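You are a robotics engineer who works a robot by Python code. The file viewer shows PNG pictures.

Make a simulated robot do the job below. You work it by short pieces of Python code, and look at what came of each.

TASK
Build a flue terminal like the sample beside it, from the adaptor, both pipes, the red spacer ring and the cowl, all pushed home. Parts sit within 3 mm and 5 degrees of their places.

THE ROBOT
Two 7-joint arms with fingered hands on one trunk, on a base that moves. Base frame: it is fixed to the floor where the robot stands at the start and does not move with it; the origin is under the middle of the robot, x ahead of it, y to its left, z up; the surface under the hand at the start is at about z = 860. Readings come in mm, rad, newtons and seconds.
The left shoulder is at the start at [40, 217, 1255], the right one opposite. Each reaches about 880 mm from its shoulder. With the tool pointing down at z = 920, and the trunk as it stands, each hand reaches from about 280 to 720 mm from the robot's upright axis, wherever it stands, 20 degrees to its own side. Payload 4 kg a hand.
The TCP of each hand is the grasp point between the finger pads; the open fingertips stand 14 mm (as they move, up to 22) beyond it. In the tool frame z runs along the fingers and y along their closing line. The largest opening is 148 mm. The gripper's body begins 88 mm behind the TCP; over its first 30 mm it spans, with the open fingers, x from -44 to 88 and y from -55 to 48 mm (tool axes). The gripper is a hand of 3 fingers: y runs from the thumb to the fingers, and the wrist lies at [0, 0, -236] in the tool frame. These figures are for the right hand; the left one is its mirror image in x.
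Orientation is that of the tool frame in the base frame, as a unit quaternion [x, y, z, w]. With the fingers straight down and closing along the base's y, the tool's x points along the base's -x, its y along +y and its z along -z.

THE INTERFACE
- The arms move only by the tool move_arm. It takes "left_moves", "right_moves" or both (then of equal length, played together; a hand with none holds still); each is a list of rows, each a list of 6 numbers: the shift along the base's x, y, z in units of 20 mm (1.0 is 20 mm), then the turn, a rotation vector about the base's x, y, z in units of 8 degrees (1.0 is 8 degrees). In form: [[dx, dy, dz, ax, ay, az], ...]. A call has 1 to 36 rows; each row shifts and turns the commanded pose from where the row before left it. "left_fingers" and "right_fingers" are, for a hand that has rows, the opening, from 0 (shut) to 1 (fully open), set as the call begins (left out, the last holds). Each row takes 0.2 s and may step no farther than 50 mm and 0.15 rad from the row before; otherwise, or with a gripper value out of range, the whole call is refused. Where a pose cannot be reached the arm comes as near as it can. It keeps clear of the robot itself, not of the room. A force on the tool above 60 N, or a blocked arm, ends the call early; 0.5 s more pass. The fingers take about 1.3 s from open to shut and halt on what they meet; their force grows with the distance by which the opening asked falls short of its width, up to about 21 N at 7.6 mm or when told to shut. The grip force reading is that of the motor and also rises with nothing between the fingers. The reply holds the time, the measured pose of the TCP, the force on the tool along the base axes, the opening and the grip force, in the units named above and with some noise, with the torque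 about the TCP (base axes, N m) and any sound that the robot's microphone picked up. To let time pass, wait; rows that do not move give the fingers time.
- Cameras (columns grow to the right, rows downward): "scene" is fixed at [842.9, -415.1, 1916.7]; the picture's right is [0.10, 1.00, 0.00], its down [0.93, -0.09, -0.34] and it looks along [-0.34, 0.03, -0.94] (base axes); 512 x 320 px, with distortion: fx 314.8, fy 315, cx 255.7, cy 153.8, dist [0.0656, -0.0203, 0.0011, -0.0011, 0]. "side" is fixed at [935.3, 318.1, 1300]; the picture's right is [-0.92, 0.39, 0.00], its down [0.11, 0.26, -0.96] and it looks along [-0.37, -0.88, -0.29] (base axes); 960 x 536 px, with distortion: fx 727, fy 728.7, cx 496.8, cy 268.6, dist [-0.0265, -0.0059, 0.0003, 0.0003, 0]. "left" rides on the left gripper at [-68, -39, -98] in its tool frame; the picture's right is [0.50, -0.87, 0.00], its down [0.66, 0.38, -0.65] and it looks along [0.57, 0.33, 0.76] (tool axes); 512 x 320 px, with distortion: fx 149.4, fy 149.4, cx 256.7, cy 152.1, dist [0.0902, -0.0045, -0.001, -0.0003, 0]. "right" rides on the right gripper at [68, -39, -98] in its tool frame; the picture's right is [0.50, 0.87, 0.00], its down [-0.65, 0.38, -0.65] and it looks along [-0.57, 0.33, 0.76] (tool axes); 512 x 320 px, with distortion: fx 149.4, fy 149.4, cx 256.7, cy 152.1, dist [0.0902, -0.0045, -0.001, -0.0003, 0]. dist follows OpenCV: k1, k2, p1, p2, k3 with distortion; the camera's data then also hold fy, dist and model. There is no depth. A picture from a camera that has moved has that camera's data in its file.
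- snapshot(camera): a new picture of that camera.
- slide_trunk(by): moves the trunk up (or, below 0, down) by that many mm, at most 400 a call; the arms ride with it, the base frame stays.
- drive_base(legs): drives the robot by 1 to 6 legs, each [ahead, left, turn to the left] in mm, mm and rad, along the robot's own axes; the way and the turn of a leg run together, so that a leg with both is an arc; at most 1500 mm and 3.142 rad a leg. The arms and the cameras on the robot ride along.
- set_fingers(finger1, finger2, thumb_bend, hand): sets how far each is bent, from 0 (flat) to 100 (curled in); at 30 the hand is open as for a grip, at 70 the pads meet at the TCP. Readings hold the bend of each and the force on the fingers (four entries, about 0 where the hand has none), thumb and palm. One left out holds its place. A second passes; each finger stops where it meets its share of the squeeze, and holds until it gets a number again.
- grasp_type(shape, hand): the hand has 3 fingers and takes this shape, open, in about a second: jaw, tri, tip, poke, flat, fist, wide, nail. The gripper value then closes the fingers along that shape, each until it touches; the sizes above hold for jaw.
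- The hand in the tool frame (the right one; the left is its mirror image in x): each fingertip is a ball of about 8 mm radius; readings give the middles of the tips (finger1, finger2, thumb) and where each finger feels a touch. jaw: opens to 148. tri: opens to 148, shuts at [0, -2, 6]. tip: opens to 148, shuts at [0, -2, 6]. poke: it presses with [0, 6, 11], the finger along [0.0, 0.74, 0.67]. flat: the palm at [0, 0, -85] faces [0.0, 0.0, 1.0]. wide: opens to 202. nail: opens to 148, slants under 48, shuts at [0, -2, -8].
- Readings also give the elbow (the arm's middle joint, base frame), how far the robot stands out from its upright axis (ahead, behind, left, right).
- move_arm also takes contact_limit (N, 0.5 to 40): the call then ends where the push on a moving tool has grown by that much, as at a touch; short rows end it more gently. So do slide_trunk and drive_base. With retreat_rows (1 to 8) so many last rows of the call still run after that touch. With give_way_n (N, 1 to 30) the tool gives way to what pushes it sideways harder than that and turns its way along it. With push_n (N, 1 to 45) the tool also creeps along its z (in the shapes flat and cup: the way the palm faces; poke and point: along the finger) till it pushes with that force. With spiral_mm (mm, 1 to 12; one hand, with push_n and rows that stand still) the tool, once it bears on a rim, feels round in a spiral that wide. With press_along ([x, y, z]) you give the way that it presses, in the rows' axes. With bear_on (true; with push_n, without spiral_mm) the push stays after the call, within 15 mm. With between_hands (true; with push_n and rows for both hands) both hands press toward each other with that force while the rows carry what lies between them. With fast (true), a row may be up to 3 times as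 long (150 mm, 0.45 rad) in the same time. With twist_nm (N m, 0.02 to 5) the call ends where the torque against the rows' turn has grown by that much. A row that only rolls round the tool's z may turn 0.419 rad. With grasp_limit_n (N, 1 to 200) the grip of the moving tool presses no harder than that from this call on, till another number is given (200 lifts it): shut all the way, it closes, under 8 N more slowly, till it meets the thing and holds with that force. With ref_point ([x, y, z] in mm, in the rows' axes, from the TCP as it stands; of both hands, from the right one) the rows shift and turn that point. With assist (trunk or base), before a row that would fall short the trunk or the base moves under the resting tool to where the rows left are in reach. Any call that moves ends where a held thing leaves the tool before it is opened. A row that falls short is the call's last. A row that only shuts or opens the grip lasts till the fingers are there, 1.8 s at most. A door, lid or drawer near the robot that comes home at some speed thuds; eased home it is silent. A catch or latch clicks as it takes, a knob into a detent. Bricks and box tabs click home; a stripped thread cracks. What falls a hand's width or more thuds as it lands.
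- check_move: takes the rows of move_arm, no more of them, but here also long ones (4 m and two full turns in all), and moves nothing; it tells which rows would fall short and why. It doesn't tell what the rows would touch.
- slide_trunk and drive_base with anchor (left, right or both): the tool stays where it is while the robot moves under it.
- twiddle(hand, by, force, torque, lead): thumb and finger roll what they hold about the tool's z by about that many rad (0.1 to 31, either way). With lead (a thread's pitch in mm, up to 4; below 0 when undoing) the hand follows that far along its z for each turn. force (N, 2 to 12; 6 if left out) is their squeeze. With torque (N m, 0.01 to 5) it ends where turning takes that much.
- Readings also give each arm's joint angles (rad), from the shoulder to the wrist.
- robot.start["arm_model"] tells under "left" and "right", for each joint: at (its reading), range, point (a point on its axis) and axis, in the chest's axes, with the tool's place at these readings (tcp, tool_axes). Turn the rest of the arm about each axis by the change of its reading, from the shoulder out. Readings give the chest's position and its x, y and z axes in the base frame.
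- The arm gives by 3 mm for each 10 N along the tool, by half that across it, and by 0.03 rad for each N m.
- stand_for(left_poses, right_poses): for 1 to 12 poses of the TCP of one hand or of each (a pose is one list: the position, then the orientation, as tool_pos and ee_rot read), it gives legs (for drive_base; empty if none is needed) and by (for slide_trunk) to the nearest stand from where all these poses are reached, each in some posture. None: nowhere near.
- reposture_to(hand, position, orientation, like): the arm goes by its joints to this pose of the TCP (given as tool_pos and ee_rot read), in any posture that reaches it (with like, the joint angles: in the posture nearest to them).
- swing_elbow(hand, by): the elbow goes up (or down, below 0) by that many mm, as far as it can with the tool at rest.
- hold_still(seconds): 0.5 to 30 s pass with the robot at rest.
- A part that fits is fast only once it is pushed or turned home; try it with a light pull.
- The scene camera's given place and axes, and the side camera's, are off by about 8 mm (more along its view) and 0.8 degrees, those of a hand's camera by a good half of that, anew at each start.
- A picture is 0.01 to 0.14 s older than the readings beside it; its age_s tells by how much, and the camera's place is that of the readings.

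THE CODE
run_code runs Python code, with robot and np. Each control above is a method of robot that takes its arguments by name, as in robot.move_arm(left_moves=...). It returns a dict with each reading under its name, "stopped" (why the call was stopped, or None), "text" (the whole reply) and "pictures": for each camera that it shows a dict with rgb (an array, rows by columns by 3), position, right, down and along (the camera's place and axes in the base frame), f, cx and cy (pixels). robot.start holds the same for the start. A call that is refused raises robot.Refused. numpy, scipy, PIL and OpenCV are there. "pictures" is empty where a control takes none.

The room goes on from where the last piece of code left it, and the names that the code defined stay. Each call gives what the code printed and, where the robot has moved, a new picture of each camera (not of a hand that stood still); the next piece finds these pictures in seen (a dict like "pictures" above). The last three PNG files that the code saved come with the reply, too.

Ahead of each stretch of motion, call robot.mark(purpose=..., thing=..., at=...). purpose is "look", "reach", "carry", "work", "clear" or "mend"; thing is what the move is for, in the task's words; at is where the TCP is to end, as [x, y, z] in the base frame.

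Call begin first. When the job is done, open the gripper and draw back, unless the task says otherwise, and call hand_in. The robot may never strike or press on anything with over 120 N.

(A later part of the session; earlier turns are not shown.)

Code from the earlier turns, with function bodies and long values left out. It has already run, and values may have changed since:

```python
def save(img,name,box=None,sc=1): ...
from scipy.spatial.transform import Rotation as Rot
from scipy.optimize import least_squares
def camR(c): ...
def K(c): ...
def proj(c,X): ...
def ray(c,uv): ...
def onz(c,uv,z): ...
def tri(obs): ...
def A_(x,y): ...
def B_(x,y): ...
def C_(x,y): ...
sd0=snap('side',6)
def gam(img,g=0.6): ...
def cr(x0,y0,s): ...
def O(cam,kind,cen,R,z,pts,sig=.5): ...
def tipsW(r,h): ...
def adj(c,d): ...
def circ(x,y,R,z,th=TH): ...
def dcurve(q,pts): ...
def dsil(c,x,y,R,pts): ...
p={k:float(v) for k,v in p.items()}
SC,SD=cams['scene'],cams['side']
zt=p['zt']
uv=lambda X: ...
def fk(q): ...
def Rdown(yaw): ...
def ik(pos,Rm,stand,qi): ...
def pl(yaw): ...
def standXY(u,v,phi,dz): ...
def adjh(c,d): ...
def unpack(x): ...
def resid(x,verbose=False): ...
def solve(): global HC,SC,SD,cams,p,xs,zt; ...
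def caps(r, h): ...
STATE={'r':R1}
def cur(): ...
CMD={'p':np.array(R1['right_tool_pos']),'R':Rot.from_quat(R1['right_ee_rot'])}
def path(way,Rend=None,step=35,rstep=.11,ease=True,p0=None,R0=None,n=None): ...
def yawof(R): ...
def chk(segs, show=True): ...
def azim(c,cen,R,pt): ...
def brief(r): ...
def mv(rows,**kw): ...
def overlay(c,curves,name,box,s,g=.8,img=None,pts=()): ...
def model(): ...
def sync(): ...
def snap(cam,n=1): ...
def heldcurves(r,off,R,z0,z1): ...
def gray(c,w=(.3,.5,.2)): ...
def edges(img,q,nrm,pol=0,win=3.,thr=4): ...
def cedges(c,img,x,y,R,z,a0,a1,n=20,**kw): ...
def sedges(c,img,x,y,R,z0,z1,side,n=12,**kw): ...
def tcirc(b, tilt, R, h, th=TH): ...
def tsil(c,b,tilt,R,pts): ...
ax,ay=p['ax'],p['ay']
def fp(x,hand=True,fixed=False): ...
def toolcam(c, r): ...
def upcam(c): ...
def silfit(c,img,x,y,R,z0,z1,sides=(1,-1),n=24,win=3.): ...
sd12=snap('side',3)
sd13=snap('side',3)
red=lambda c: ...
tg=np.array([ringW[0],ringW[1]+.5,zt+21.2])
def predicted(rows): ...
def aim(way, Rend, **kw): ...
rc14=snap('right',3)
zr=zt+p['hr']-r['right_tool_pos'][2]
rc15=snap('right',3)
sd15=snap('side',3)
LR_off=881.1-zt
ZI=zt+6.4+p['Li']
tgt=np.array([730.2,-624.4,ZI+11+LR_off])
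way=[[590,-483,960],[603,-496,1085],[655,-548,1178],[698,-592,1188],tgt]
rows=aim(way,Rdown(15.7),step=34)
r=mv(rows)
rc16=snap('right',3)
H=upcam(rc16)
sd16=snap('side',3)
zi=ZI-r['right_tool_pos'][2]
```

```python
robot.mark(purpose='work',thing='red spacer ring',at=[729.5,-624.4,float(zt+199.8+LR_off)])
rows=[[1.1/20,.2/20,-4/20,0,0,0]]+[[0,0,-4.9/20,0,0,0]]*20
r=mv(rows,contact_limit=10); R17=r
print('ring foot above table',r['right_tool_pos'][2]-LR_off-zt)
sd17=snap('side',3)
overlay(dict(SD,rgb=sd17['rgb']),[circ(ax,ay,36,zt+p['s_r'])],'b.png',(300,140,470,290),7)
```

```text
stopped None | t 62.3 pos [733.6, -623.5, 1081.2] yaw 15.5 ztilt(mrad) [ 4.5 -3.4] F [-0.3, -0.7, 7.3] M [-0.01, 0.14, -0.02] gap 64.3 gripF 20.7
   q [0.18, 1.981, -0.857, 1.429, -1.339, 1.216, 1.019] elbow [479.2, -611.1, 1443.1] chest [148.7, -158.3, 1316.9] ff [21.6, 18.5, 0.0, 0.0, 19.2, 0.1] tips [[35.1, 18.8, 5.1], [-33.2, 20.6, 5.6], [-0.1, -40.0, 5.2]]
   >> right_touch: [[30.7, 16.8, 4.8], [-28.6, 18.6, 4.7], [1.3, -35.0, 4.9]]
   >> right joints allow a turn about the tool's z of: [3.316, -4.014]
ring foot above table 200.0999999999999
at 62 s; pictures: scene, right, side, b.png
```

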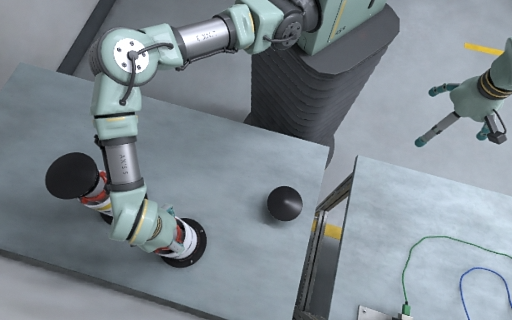

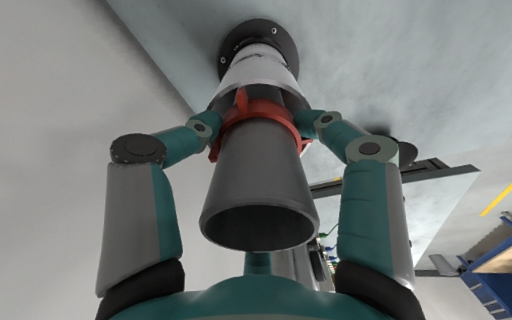

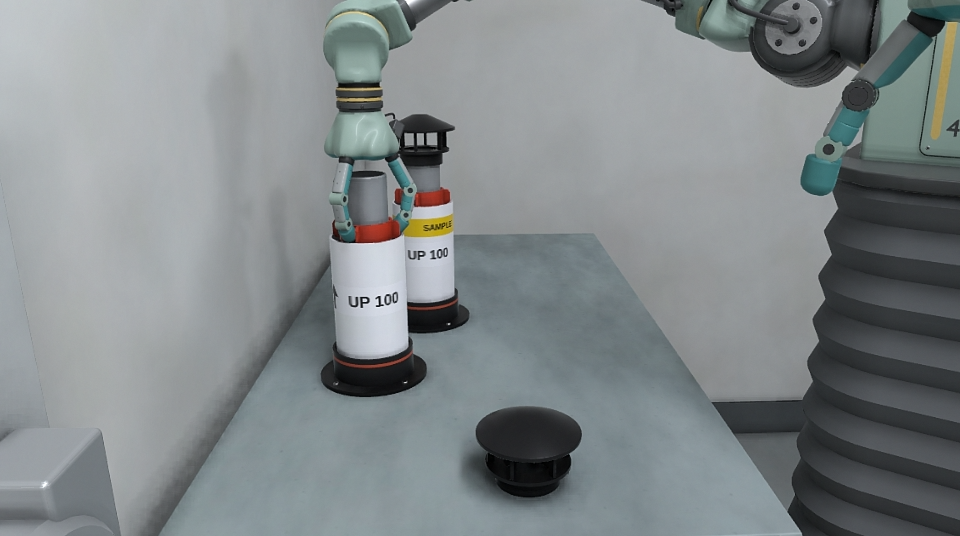

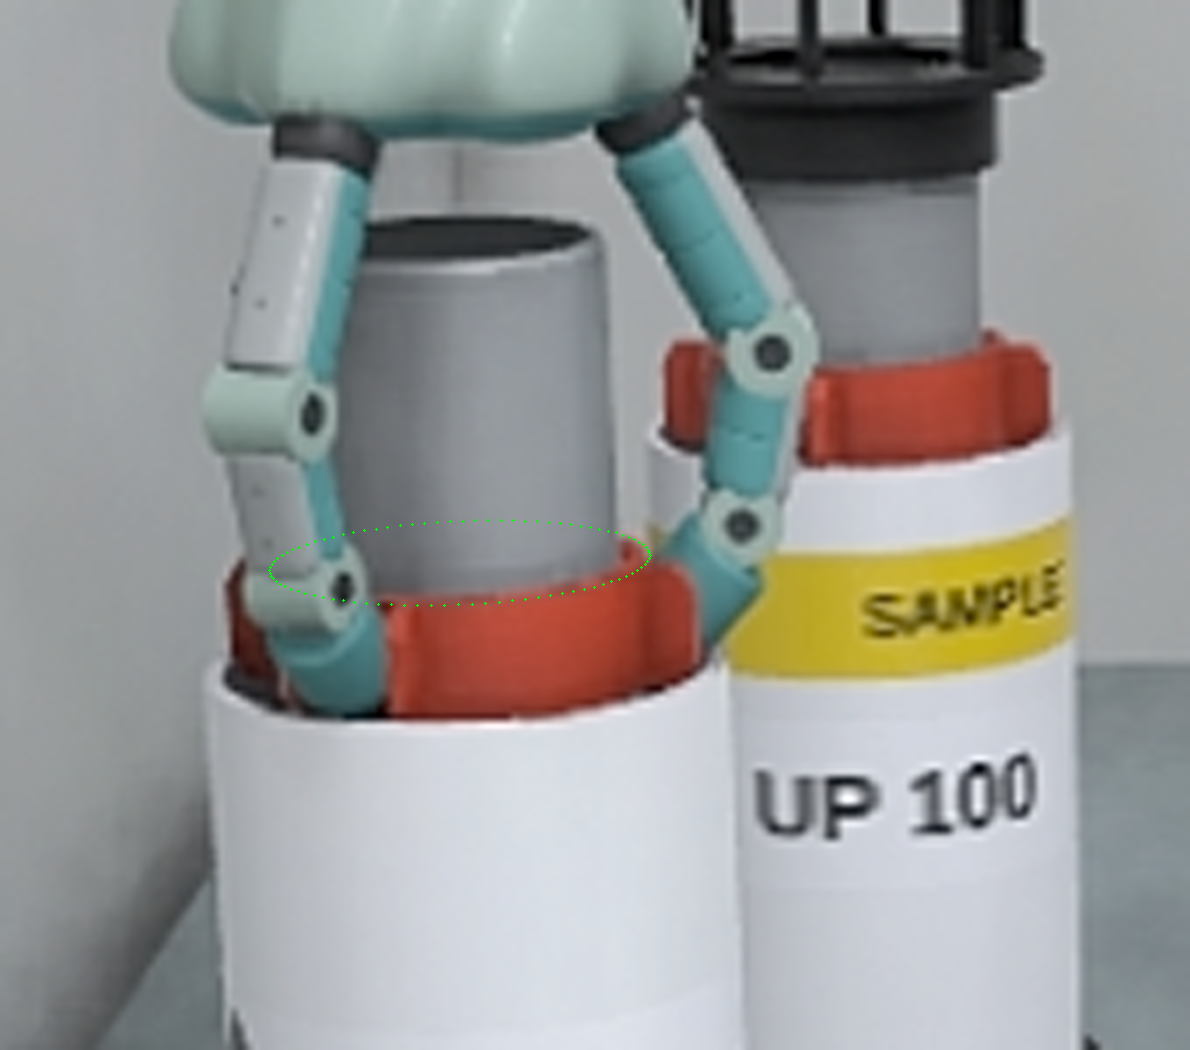

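```python
r=mv([[-.2/20,0,-1.5/20,0,0,0]]*5+[[0]*6]*2,contact_limit=16); R18=r
print('ring foot above table',r['right_tool_pos'][2]-LR_off-zt)
sd18=snap('side',3)
overlay(dict(SD,rgb=sd18['rgb']),[circ(ax,ay,36,zt+p['s_r'])],'b.png',(300,140,470,290),7)
```

```text
stopped None | t 63.9 pos [732.0, -623.6, 1079.3] yaw 15.5 ztilt(mrad) [12.7 -4.3] F [0.2, 1.8, 20.3] M [-0.02, 0.07, 0.05] gap 64.7 gripF 20.9
   q [0.182, 1.976, -0.862, 1.428, -1.337, 1.206, 1.019] elbow [477.0, -613.2, 1445.4] chest [147.0, -155.6, 1317.9] ff [22.5, 20.8, 0.0, 0.0, 21.2, 0.0] tips [[34.2, 18.7, 4.8], [-33.9, 19.6, 5.0], [-0.1, -40.0, 5.2]]
   >> right_mean force: [0.36, 1.04, 20.59]
   >> right_touch: [[30.5, 17.5, 4.8], [-28.7, 19.5, 4.5], [1.3, -35.2, 5.1]]
   >> right joints allow a turn about the tool's z of: [3.316, -4.014]
ring foot above table 198.19999999999982
at 64 s; pictures: scene, side, b.png
```

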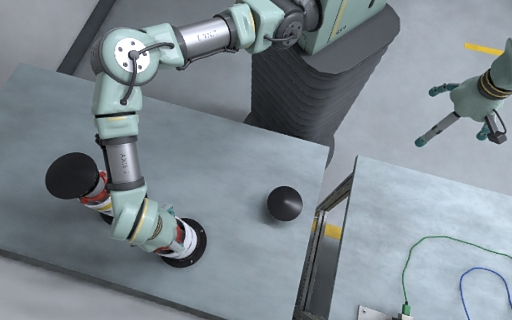

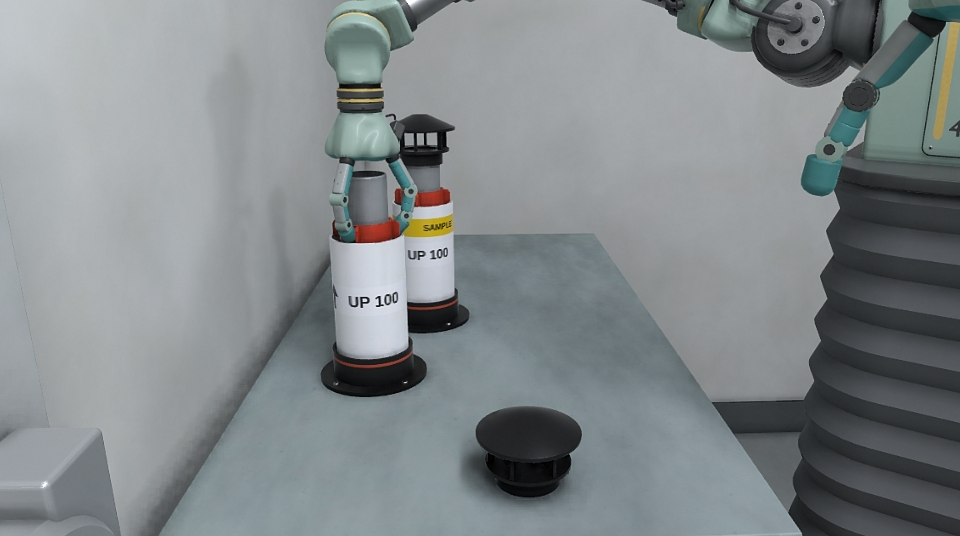

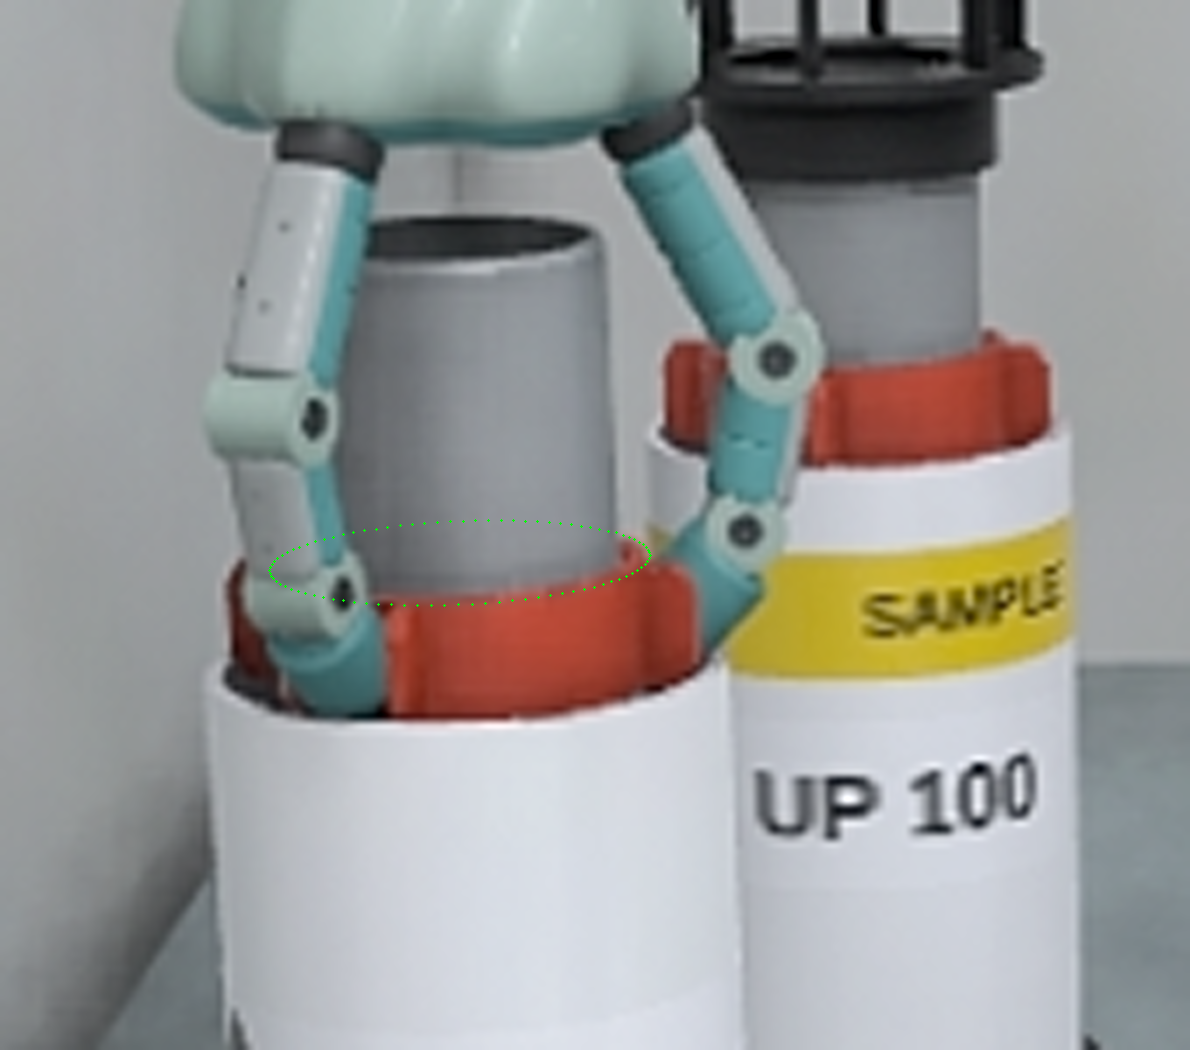

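```python
r=mv([[0,0,2.45/20,0,0,0]]*6+[[0]*6]*3); R19=r
print('ring foot above table',r['right_tool_pos'][2]-LR_off-zt)
sd19=snap('side',3)
overlay(dict(SD,rgb=sd19['rgb']),[circ(ax,ay,36,zt+p['s_r'])],'b.png',(300,140,470,290),7)
```

```text
stopped None | t 65.8 pos [731.3, -624.3, 1083.4] yaw 15.5 ztilt(mrad) [ 2.3 -1.7] F [0.2, 0.5, -0.8] M [-0.02, 0.01, -0.02] gap 64.7 gripF 21.1
   q [0.187, 1.991, -0.866, 1.44, -1.33, 1.215, 1.016] elbow [474.4, -613.0, 1445.8] chest [151.6, -158.5, 1316.9] ff [21.0, 20.5, 0.1, 0.0, 20.4, 0.0] tips [[34.5, 20.0, 4.6], [-33.9, 19.6, 5.0], [-0.1, -40.0, 5.2]]
   >> right_mean force: [0.84, 1.26, -0.77]
   >> right_touch: [[30.6, 16.3, 5.0], [-29.5, 18.7, 4.7], [1.1, -35.6, 5.1]]
   >> right joints allow a turn about the tool's z of: [2.094, -4.014]
ring foot above table 202.30000000000018
at 66 s; pictures: scene, right, side, b.png
```

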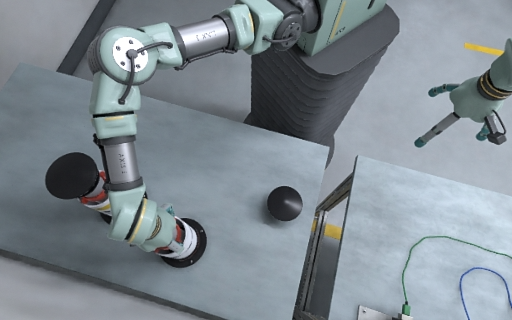

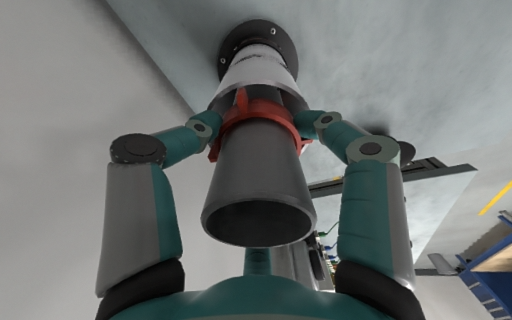

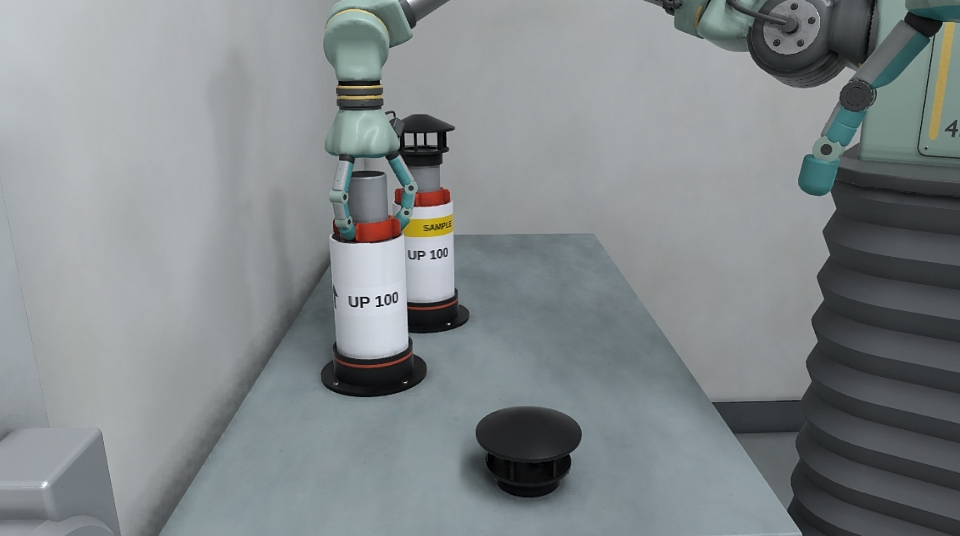

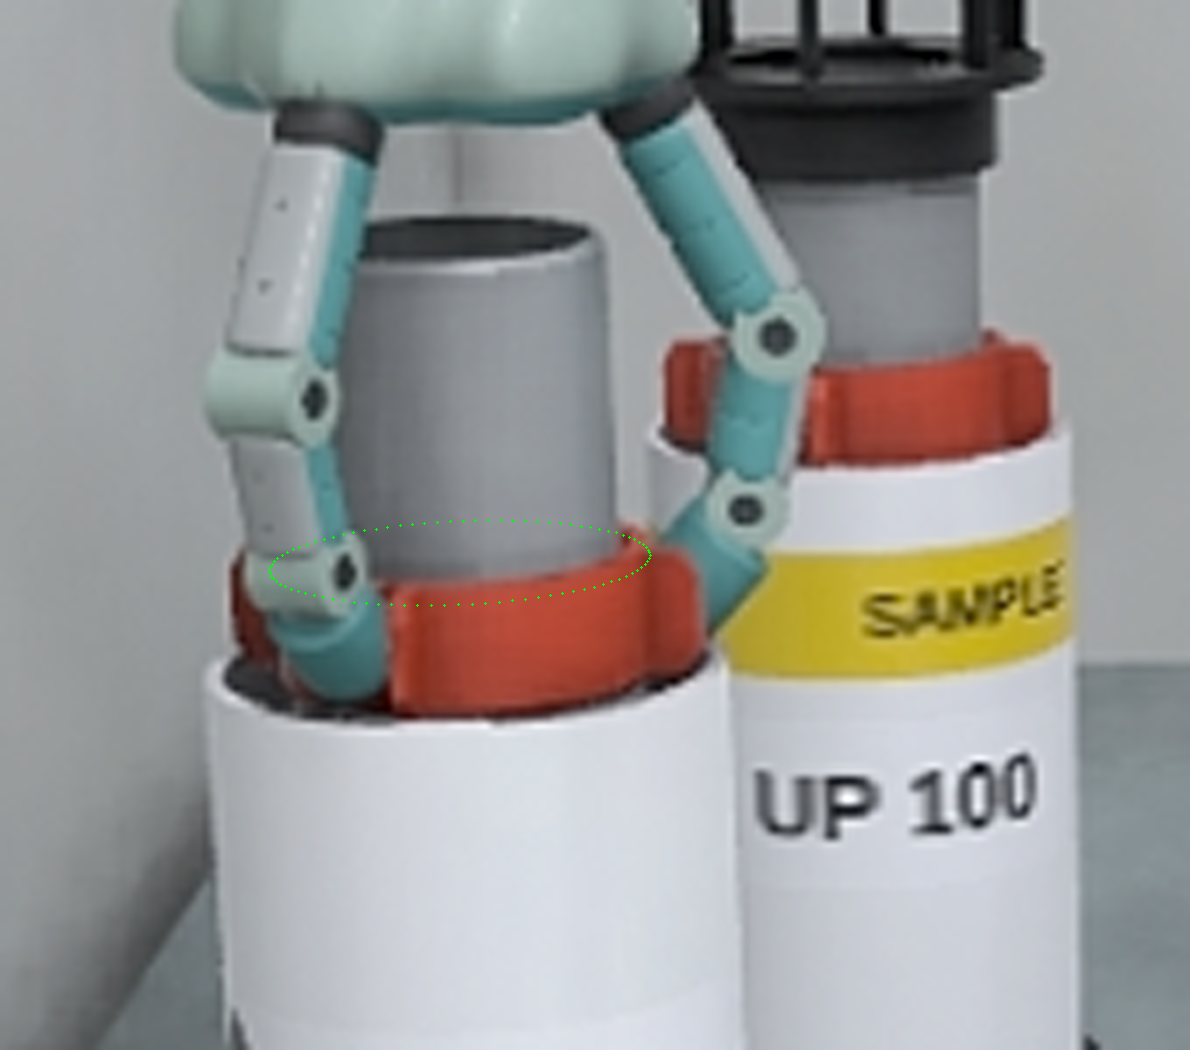

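```python
def ringmeas(c,x,y,name):
    w=SD['position'][:2]-[x,y]; a=np.degrees(np.arctan2(w[1],w[0])); out=[]; pts=[]
    gr=red(c); gy=gray(c,(0,.5,.5))
    # red against grey pipe (upper edge), white rim against red (lower edge)
    for img,R,z,a0,a1,pol in ((gy,30.9,zt+223,a-5,a+45,-1),(gy,46.8,zt+203,a-5,a+28,1)):
        th=np.radians(np.linspace(a0,a1,24)); q=proj(SD,circ(x,y,R,z,th)); E=edges(img,q,np.tile([0,1.],(len(q),1)),pol=pol,win=4.5)
        f=least_squares(lambda v:dcurve(proj(SD,circ(x,y,R,v[0],np.radians(np.linspace(a-80,a+80,80)))),E),[z],loss='soft_l1',f_scale=.3); out.append(f.x[0]-zt); pts.append(E)
    print(name,'ring top %.2f rim %.2f diff %.2f'%(out[0],out[1],out[0]-out[1])); return np.concatenate(pts)
E0=ringmeas(sd0,p['sx'],p['sy'],'sample'); ringmeas(sd13,p['sx'],p['sy'],'sample')
for n_,c in (('7N',sd17),('20N',sd18),('pulled',sd19)): E1=ringmeas(c,729.6,-624,n_)
E1=ringmeas(sd18,729.6,-624,'')
overlay(dict(SD,rgb=sd0['rgb']),[],'a.png',(385,170,465,220),16,pts=E0)
overlay(dict(SD,rgb=sd18['rgb']),[],'b.png',(322,200,420,258),13,pts=E1)
overlay(dict(SD,rgb=sd13['rgb']),[circ(729.6,-624,33.6,zt+6.4+p['hb'])],'c.png',(322,200,420,258),13)
```

```text
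sample ring top 222.12 rim 202.35 diff 19.77
sample ring top 222.47 rim 202.25 diff 20.22
7N ring top 223.08 rim 202.99 diff 20.09
20N ring top 223.08 rim 202.99 diff 20.09
pulled ring top 225.56 rim 202.85 diff 22.71
 ring top 223.08 rim 202.99 diff 20.09
at 66 s; pictures: a.png, b.png, c.png
```

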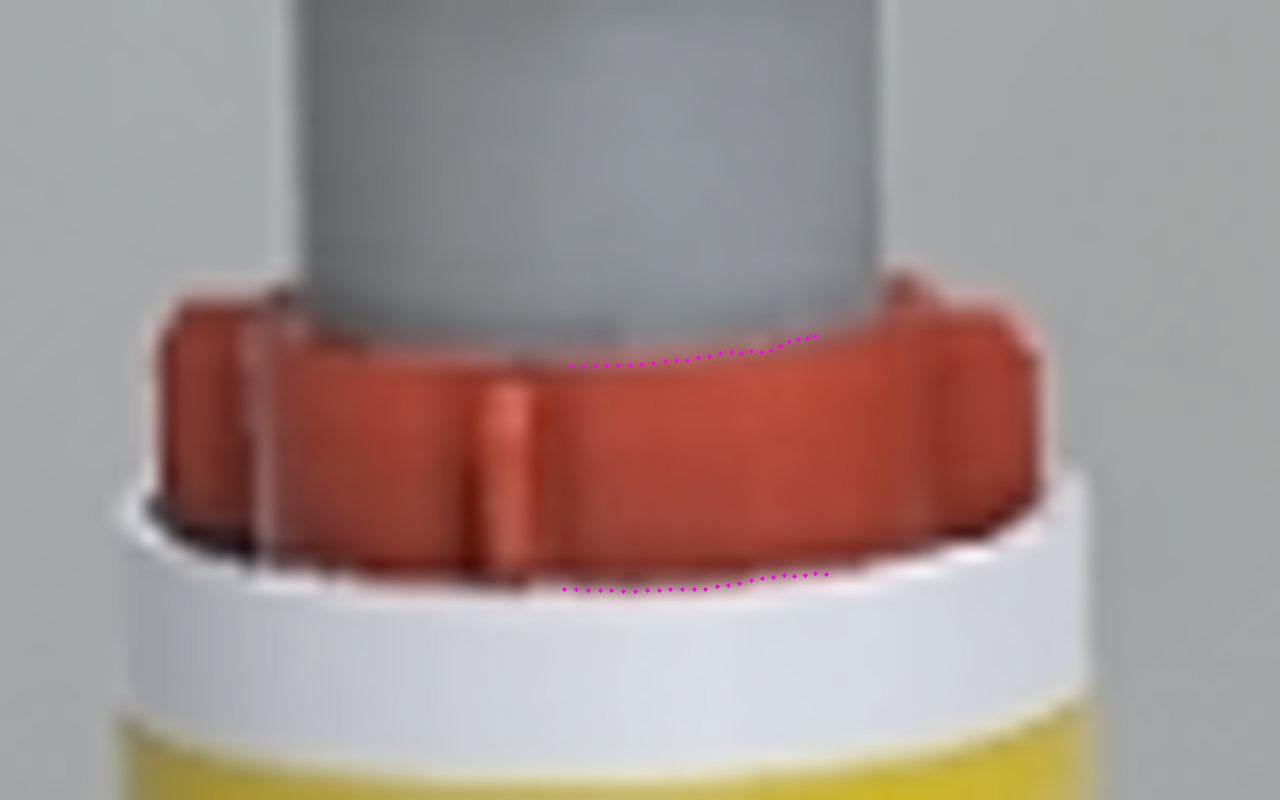

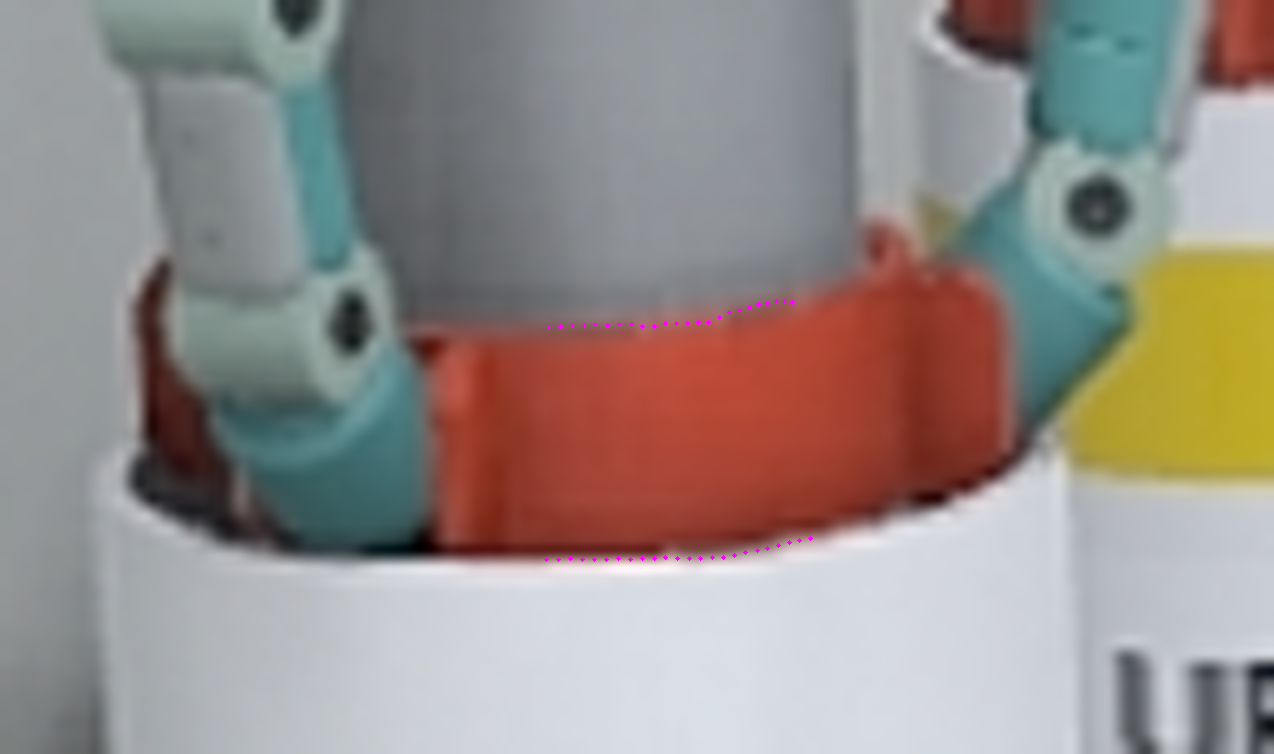

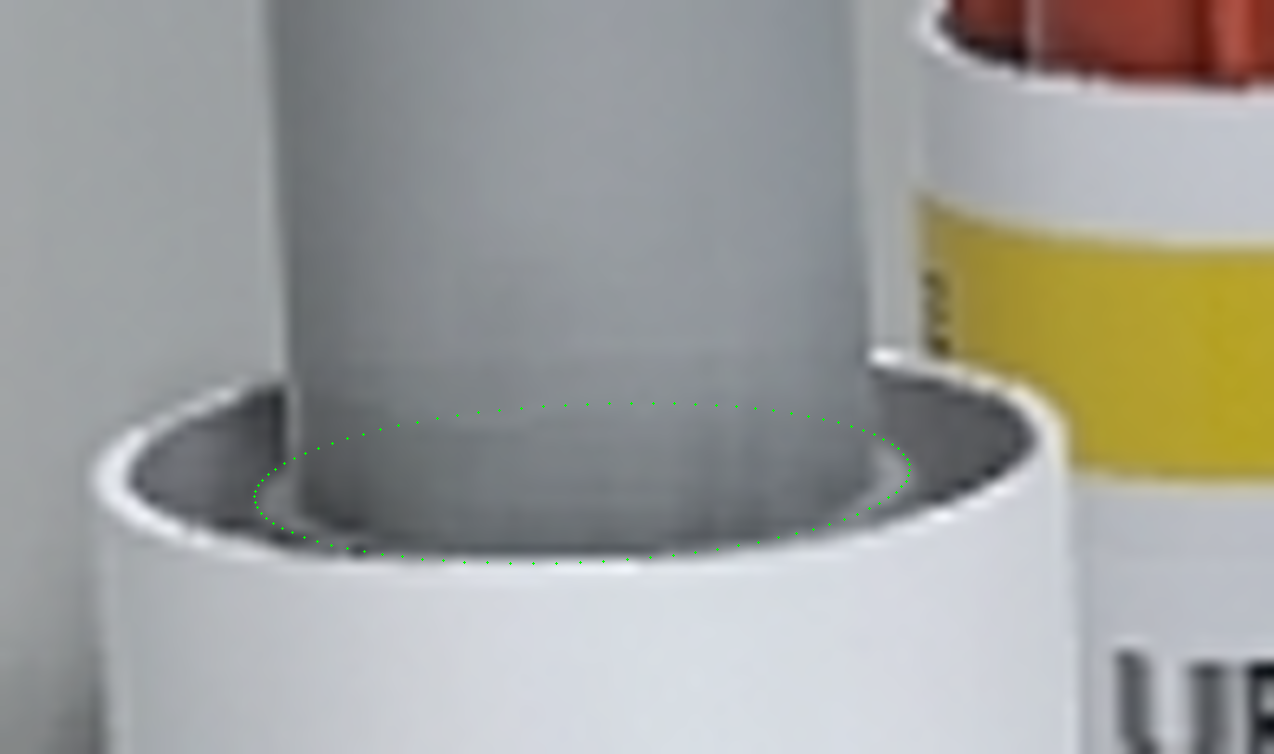

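```python
robot.mark(purpose='work',thing='red spacer ring',at=[730.5,-624.,1080.5])
r=mv([[0,0,4/20,0,0,0]]*3)
r=mv([[-.1/20,0,-4/20,0,0,0]]*4+[[0,0,-2.6/20,0,0,0]]*6+[[0]*6]*3,contact_limit=32); R20=r
print('ring foot above table',r['right_tool_pos'][2]-LR_off-zt)
sd20=snap('side',3); ringmeas(sd20,729.6,-624,'again')
overlay(dict(SD,rgb=sd20['rgb']),[],'b.png',(300,140,470,290),7)
```

```text
stopped None | t 66.8 pos [731.0, -623.9, 1095.5] yaw 15.6 ztilt(mrad) [ 4.2 -1.4] F [-0.8, -0.7, -0.1] M [0.0, 0.01, 0.01] gap 64.7 gripF 21.6
   q [0.208, 2.014, -0.859, 1.443, -1.337, 1.255, 1.0] elbow [472.6, -610.9, 1454.4] chest [150.6, -158.1, 1314.0] ff [21.0, 20.0, 0.0, 0.1, 20.5, 0.0] tips [[34.4, 19.3, 4.7], [-33.9, 19.6, 5.0], [-0.1, -40.0, 5.2]]
   >> right_touch: [[30.8, 16.7, 5.7], [-28.8, 18.4, 4.8], [1.1, -35.4, 4.8]]
   >> right joints allow a turn about the tool's z of: [2.094, -4.014]
   >> heard: pop
stopped None | t 69.6 pos [730.8, -624.8, 1078.6] yaw 15.6 ztilt(mrad) [15.2 -8. ] F [0.3, 0.9, 27.0] M [-0.03, 0.14, 0.03] gap 64.7 gripF 20.7
   q [0.199, 1.976, -0.869, 1.428, -1.347, 1.211, 1.018] elbow [477.1, -615.9, 1441.8] chest [147.0, -155.7, 1314.4] ff [22.8, 21.3, 0.0, 0.1, 21.5, 0.0] tips [[34.5, 20.4, 4.3], [-33.9, 19.6, 5.0], [-0.1, -40.0, 5.2]]
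   >> right_mean force: [0.6, 1.36, 26.91]
   >> right_touch: [[29.6, 17.1, 4.5], [-29.9, 17.9, 5.2], [0.8, -35.2, 5.0]]
   >> right joints allow a turn about the tool's z of: [3.316, -4.014]
   >> heard: snap
ring foot above table 197.5
again ring top 223.10 rim 202.99 diff 20.11
at 70 s; pictures: scene, right, side, b.png
```

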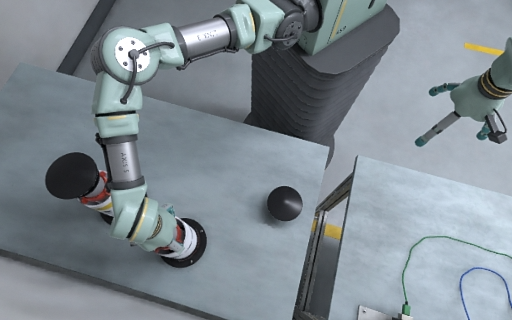

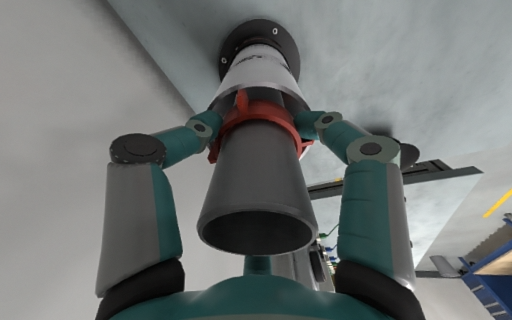

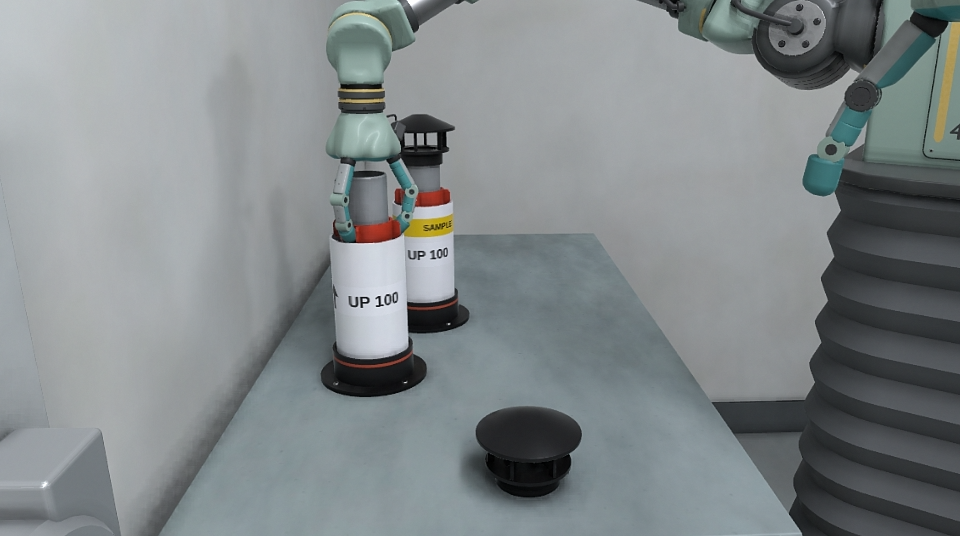

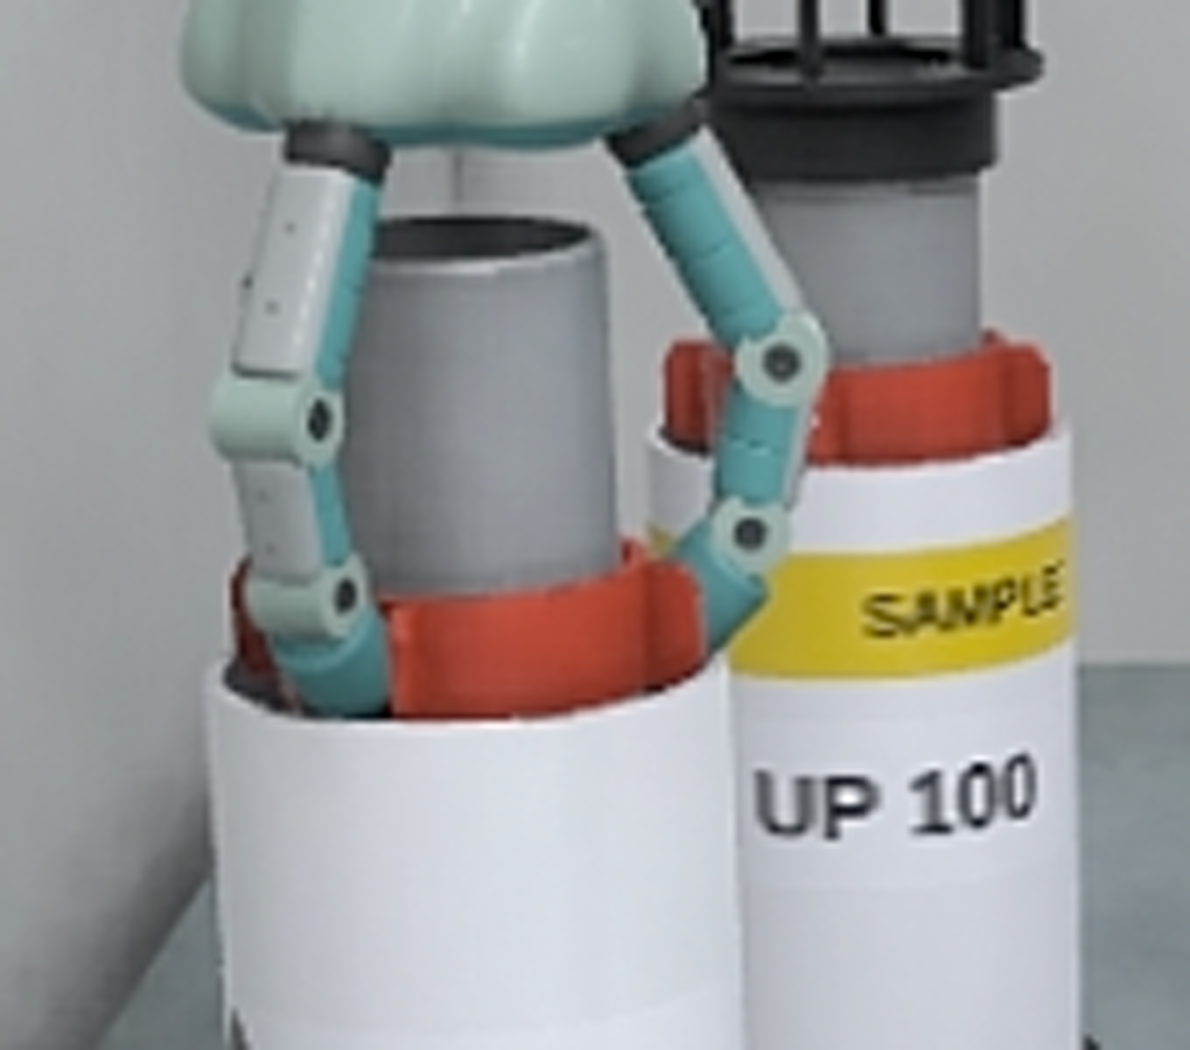

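```python
r=mv([[0,0,3/20,0,0,0]]*5+[[0,0,1.3/20,0,0,0]]*3+[[0]*6]*3); R21=r
print('ring foot above table',r['right_tool_pos'][2]-LR_off-zt)
sd21=snap('side',3); ringmeas(sd21,729.6,-624,'pull')
overlay(dict(SD,rgb=sd21['rgb']),[],'b.png',(300,140,470,290),7)
```

```text
stopped None | t 71.9 pos [730.2, -625.7, 1082.7] yaw 15.5 ztilt(mrad) [ 2.3 -1.7] F [0.6, 0.7, -0.4] M [0.02, 0.07, 0.04] gap 64.8 gripF 21.2
   q [0.202, 1.995, -0.871, 1.443, -1.337, 1.227, 1.014] elbow [472.8, -613.7, 1445.6] chest [150.8, -158.9, 1314.9] ff [19.6, 19.2, 0.0, 0.0, 19.6, 0.0] tips [[34.5, 20.4, 4.3], [-33.9, 19.6, 5.0], [-0.1, -40.0, 5.2]]
   >> right_mean force: [-0.02, -0.29, -0.53]
   >> right_touch: [[29.7, 17.2, 5.2], [-29.5, 17.9, 4.5], [1.2, -34.6, 4.0]]
   >> right joints allow a turn about the tool's z of: [2.094, -4.014]
   >> heard: pop
ring foot above table 201.5999999999999
pull ring top 225.74 rim 202.83 diff 22.90
at 72 s; pictures: scene, right, side, b.png
```

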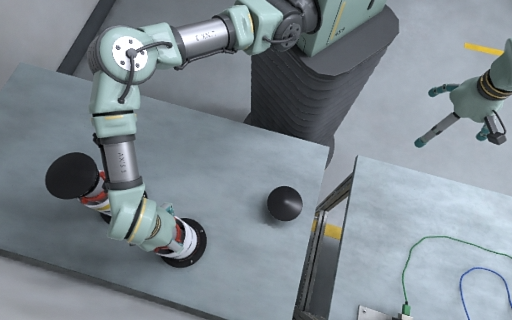

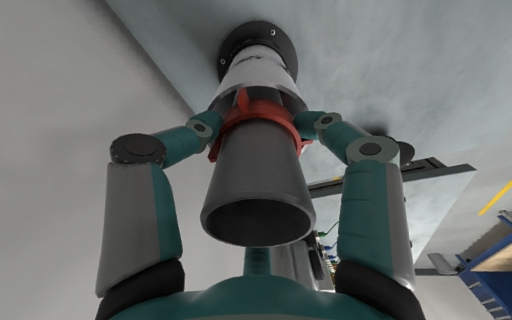

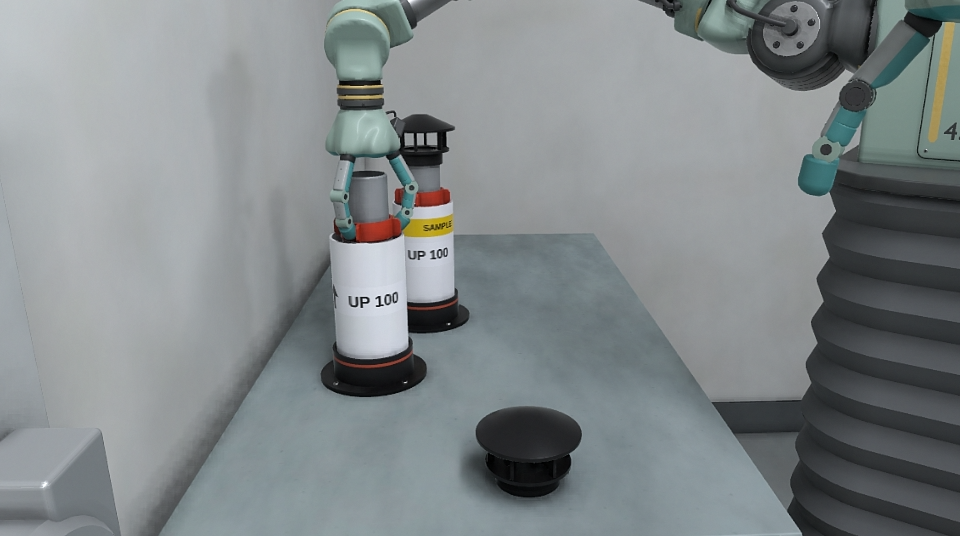

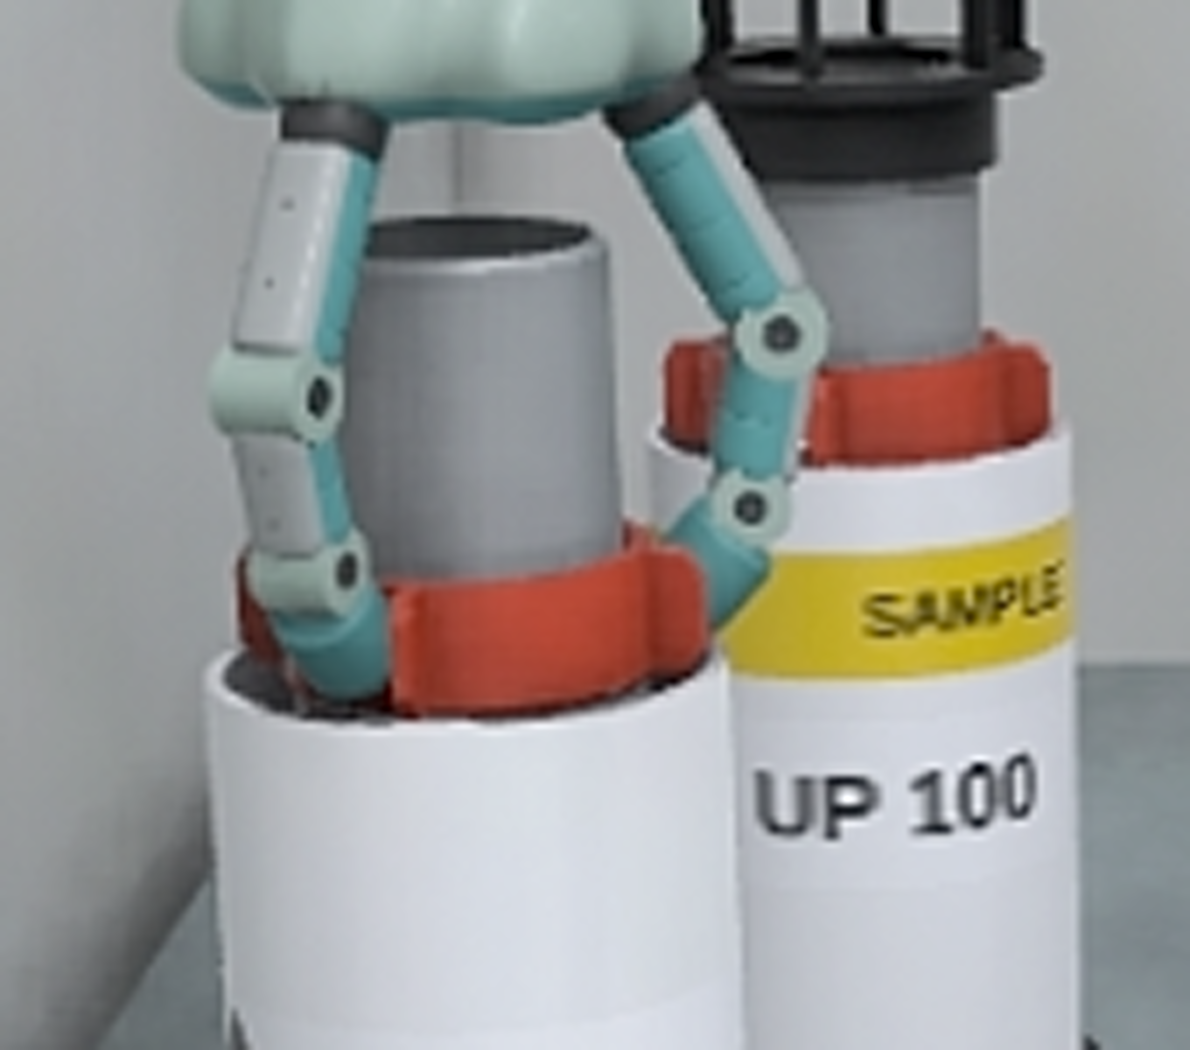

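```python
def lateral(c,R,z0,z1,side,pol=0,x=729.6,y=-624):
    E=sedges(SD,gray(c),x,y,R,z0,z1,side,n=20,win=2.5,thr=1.5,pol=pol)
    d=dsil(SD,x,y,R,E)*975/727; return np.median(d)*side
def topz(c):
    w=SD['position'][:2]-[729.6,-624]; a=np.degrees(np.arctan2(w[1],w[0]))+180
    th=np.radians(np.linspace(a-50,a+10,20)); q=proj(SD,circ(729.6,-624,27,ZI,th)); E=edges(gray(c),q,np.tile([0,-1.],(len(q),1)),pol=1,win=2.5)
    f=least_squares(lambda v:dcurve(proj(SD,circ(729.6,-624,27,v[0],np.radians(np.linspace(a-80,a+80,80)))),E),[ZI],loss='soft_l1',f_scale=.3); return f.x[0]-zt
sd22=snap('side',5)
for n_,c in (('opened',sd12),('free',sd13),('free',sd15),('above',sd16),('7N',sd17),('20N',sd18),('pull1',sd19),('27N',sd20),('pull2',sd21),('now',sd22)):
    print('%7s inner R edge %.2f %.2f | outer L top %.2f  L low %.2f  R low %.2f | inner top z %.2f'%(n_,lateral(c,30,zt+262,zt+280,1),lateral(c,30,zt+235,zt+255,1),lateral(c,50,zt+160,zt+195,-1),lateral(c,50,zt+55,zt+100,-1),lateral(c,50,zt+55,zt+100,1),topz(c)))
save(np.hstack([c['rgb'][160:400,315:430] for c in (sd19,sd20,sd22)]),'b.png',None,4.4)
```

```text
opened inner R edge 0.00 0.00 | outer L top 0.13  L low 0.13  R low 0.26 | inner top z 288.18
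   free inner R edge 0.00 -0.07 | outer L top 0.13  L low 0.13  R low 0.26 | inner top z 284.74
   free inner R edge 0.00 0.00 | outer L top 0.13  L low 0.13  R low 0.26 | inner top z 284.75
  above inner R edge 0.00 -0.13 | outer L top 0.19  L low 0.13  R low 0.26 | inner top z 284.95
     7N inner R edge 0.13 0.13 | outer L top 0.13  L low 0.13  R low 0.20 | inner top z 284.95
    20N inner R edge 0.13 0.07 | outer L top 0.13  L low 0.13  R low 0.20 | inner top z 284.95
  pull1 inner R edge 0.13 0.07 | outer L top 0.13  L low 0.13  R low 0.20 | inner top z 284.96
    27N inner R edge 0.13 0.13 | outer L top 0.13  L low 0.13  R low 0.20 | inner top z 284.97
  pull2 inner R edge 0.65 0.52 | outer L top 0.13  L low 0.13  R low 0.20 | inner top z 284.94
    now inner R edge 0.65 0.52 | outer L top 0.13  L low 0.13  R low 0.20 | inner top z 284.94
at 72 s; pictures: b.png
```

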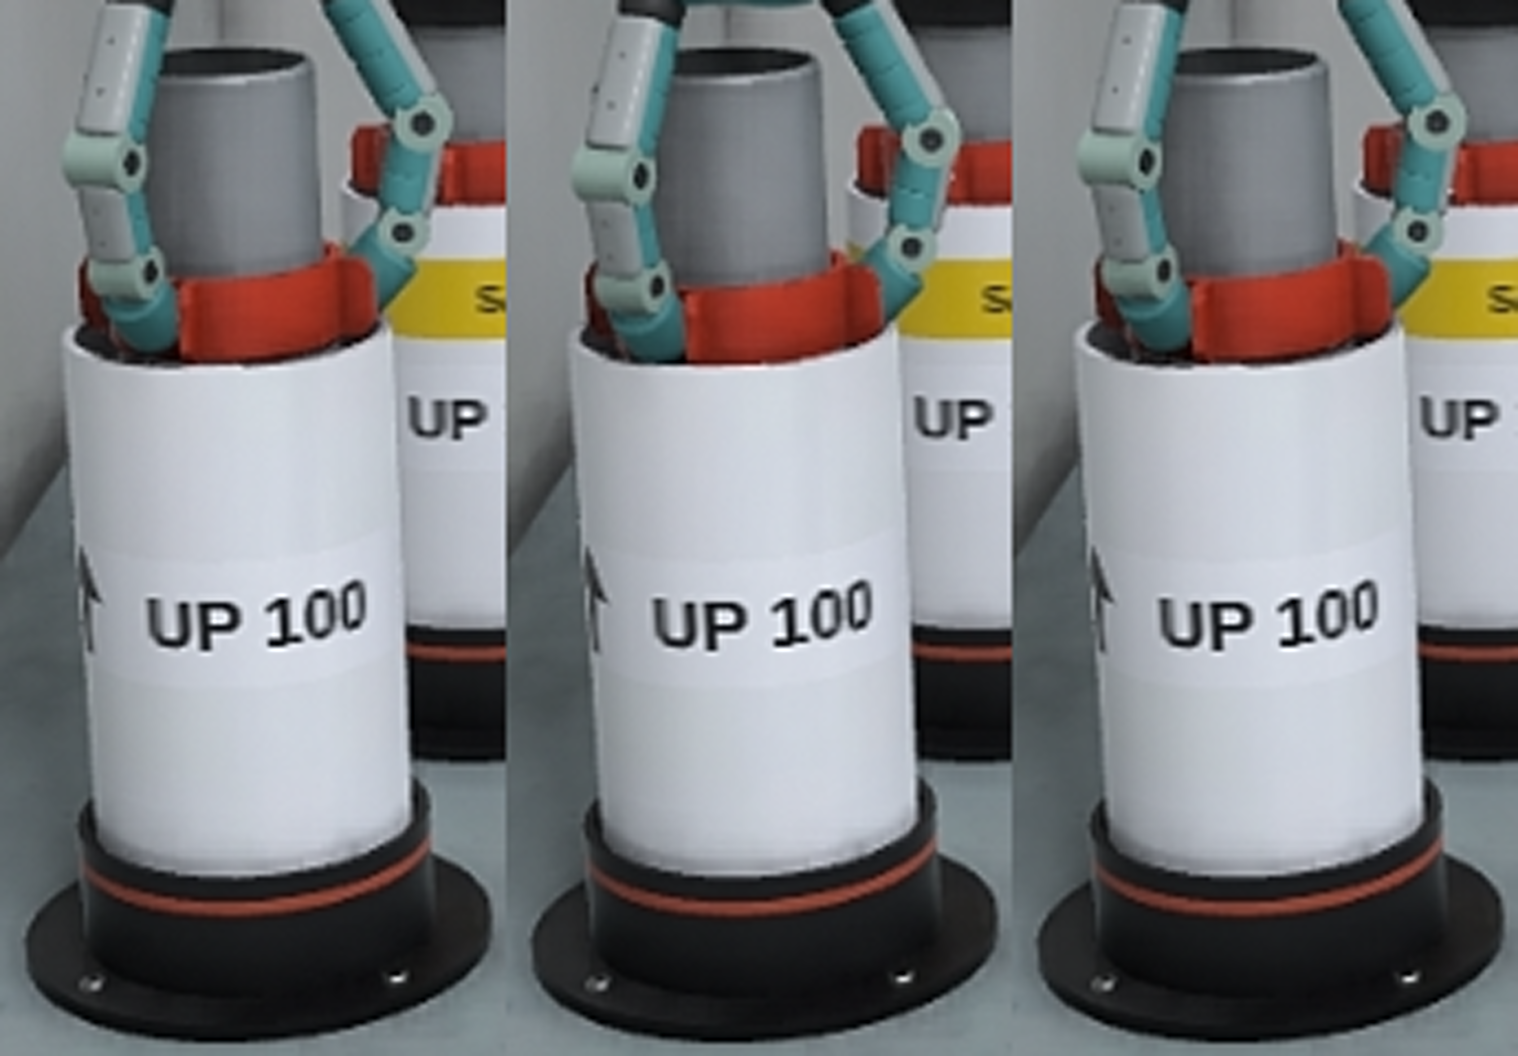

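```python
rc22=snap('right',5); H=upcam(rc22); g=gray(rc22); zT=1083.0
E1=cedges(H,g,0,0,46.8,zt+203-zT,210-45,210+45,16,pol=1,win=3)
f=least_squares(lambda x:dcurve(proj(H,circ(x[0],x[1],46.6,zt+203-zT)),E1),[0,0],loss='soft_l1',f_scale=.3); print('outer rim',f.x,f.fun.std())
E2=cedges(H,g,0,0,p['Rf'],zt+2-zT,210-75,210+75,24,pol=1,win=2.5)
f=least_squares(lambda x:dcurve(proj(H,circ(x[0],x[1],p['Rf'],zt+2-zT)),E2),[0,0],loss='soft_l1',f_scale=.3); print('flange',f.x)
a=silfit(H,g,0,0,30,10,55,win=4); print('inner sil',a[:3])
gr=red(rc22); zr=zt+225.7-zT
E3=cedges(H,gr,-.7,1.3,30.9,zr,210-60,210+60,20,pol=1,win=2.5)
f=least_squares(lambda x:dcurve(proj(H,circ(x[0],x[1],30.9,zr)),E3),[0,0],loss='soft_l1',f_scale=.3); print('ring inner',f.x,f.fun.std())
overlay(H,[],'a.png',(190,60,330,190),9,g=.6,pts=np.r_[E1,E3,a[3]])
save(gam(sd22['rgb'],.8),'b.png',(322,200,420,258),13)
```

```text
outer rim [ 0.79 -1.5 ] 1.289715276467199
flange [-0.73  2.35]
inner sil (array([ 1.36,  0.68, 29.94]), array([-0.49,  0.87]), np.float64(0.44255572317018366))
ring inner [-1.1   0.42] 0.17295198702606768
at 72 s; pictures: a.png, b.png
```

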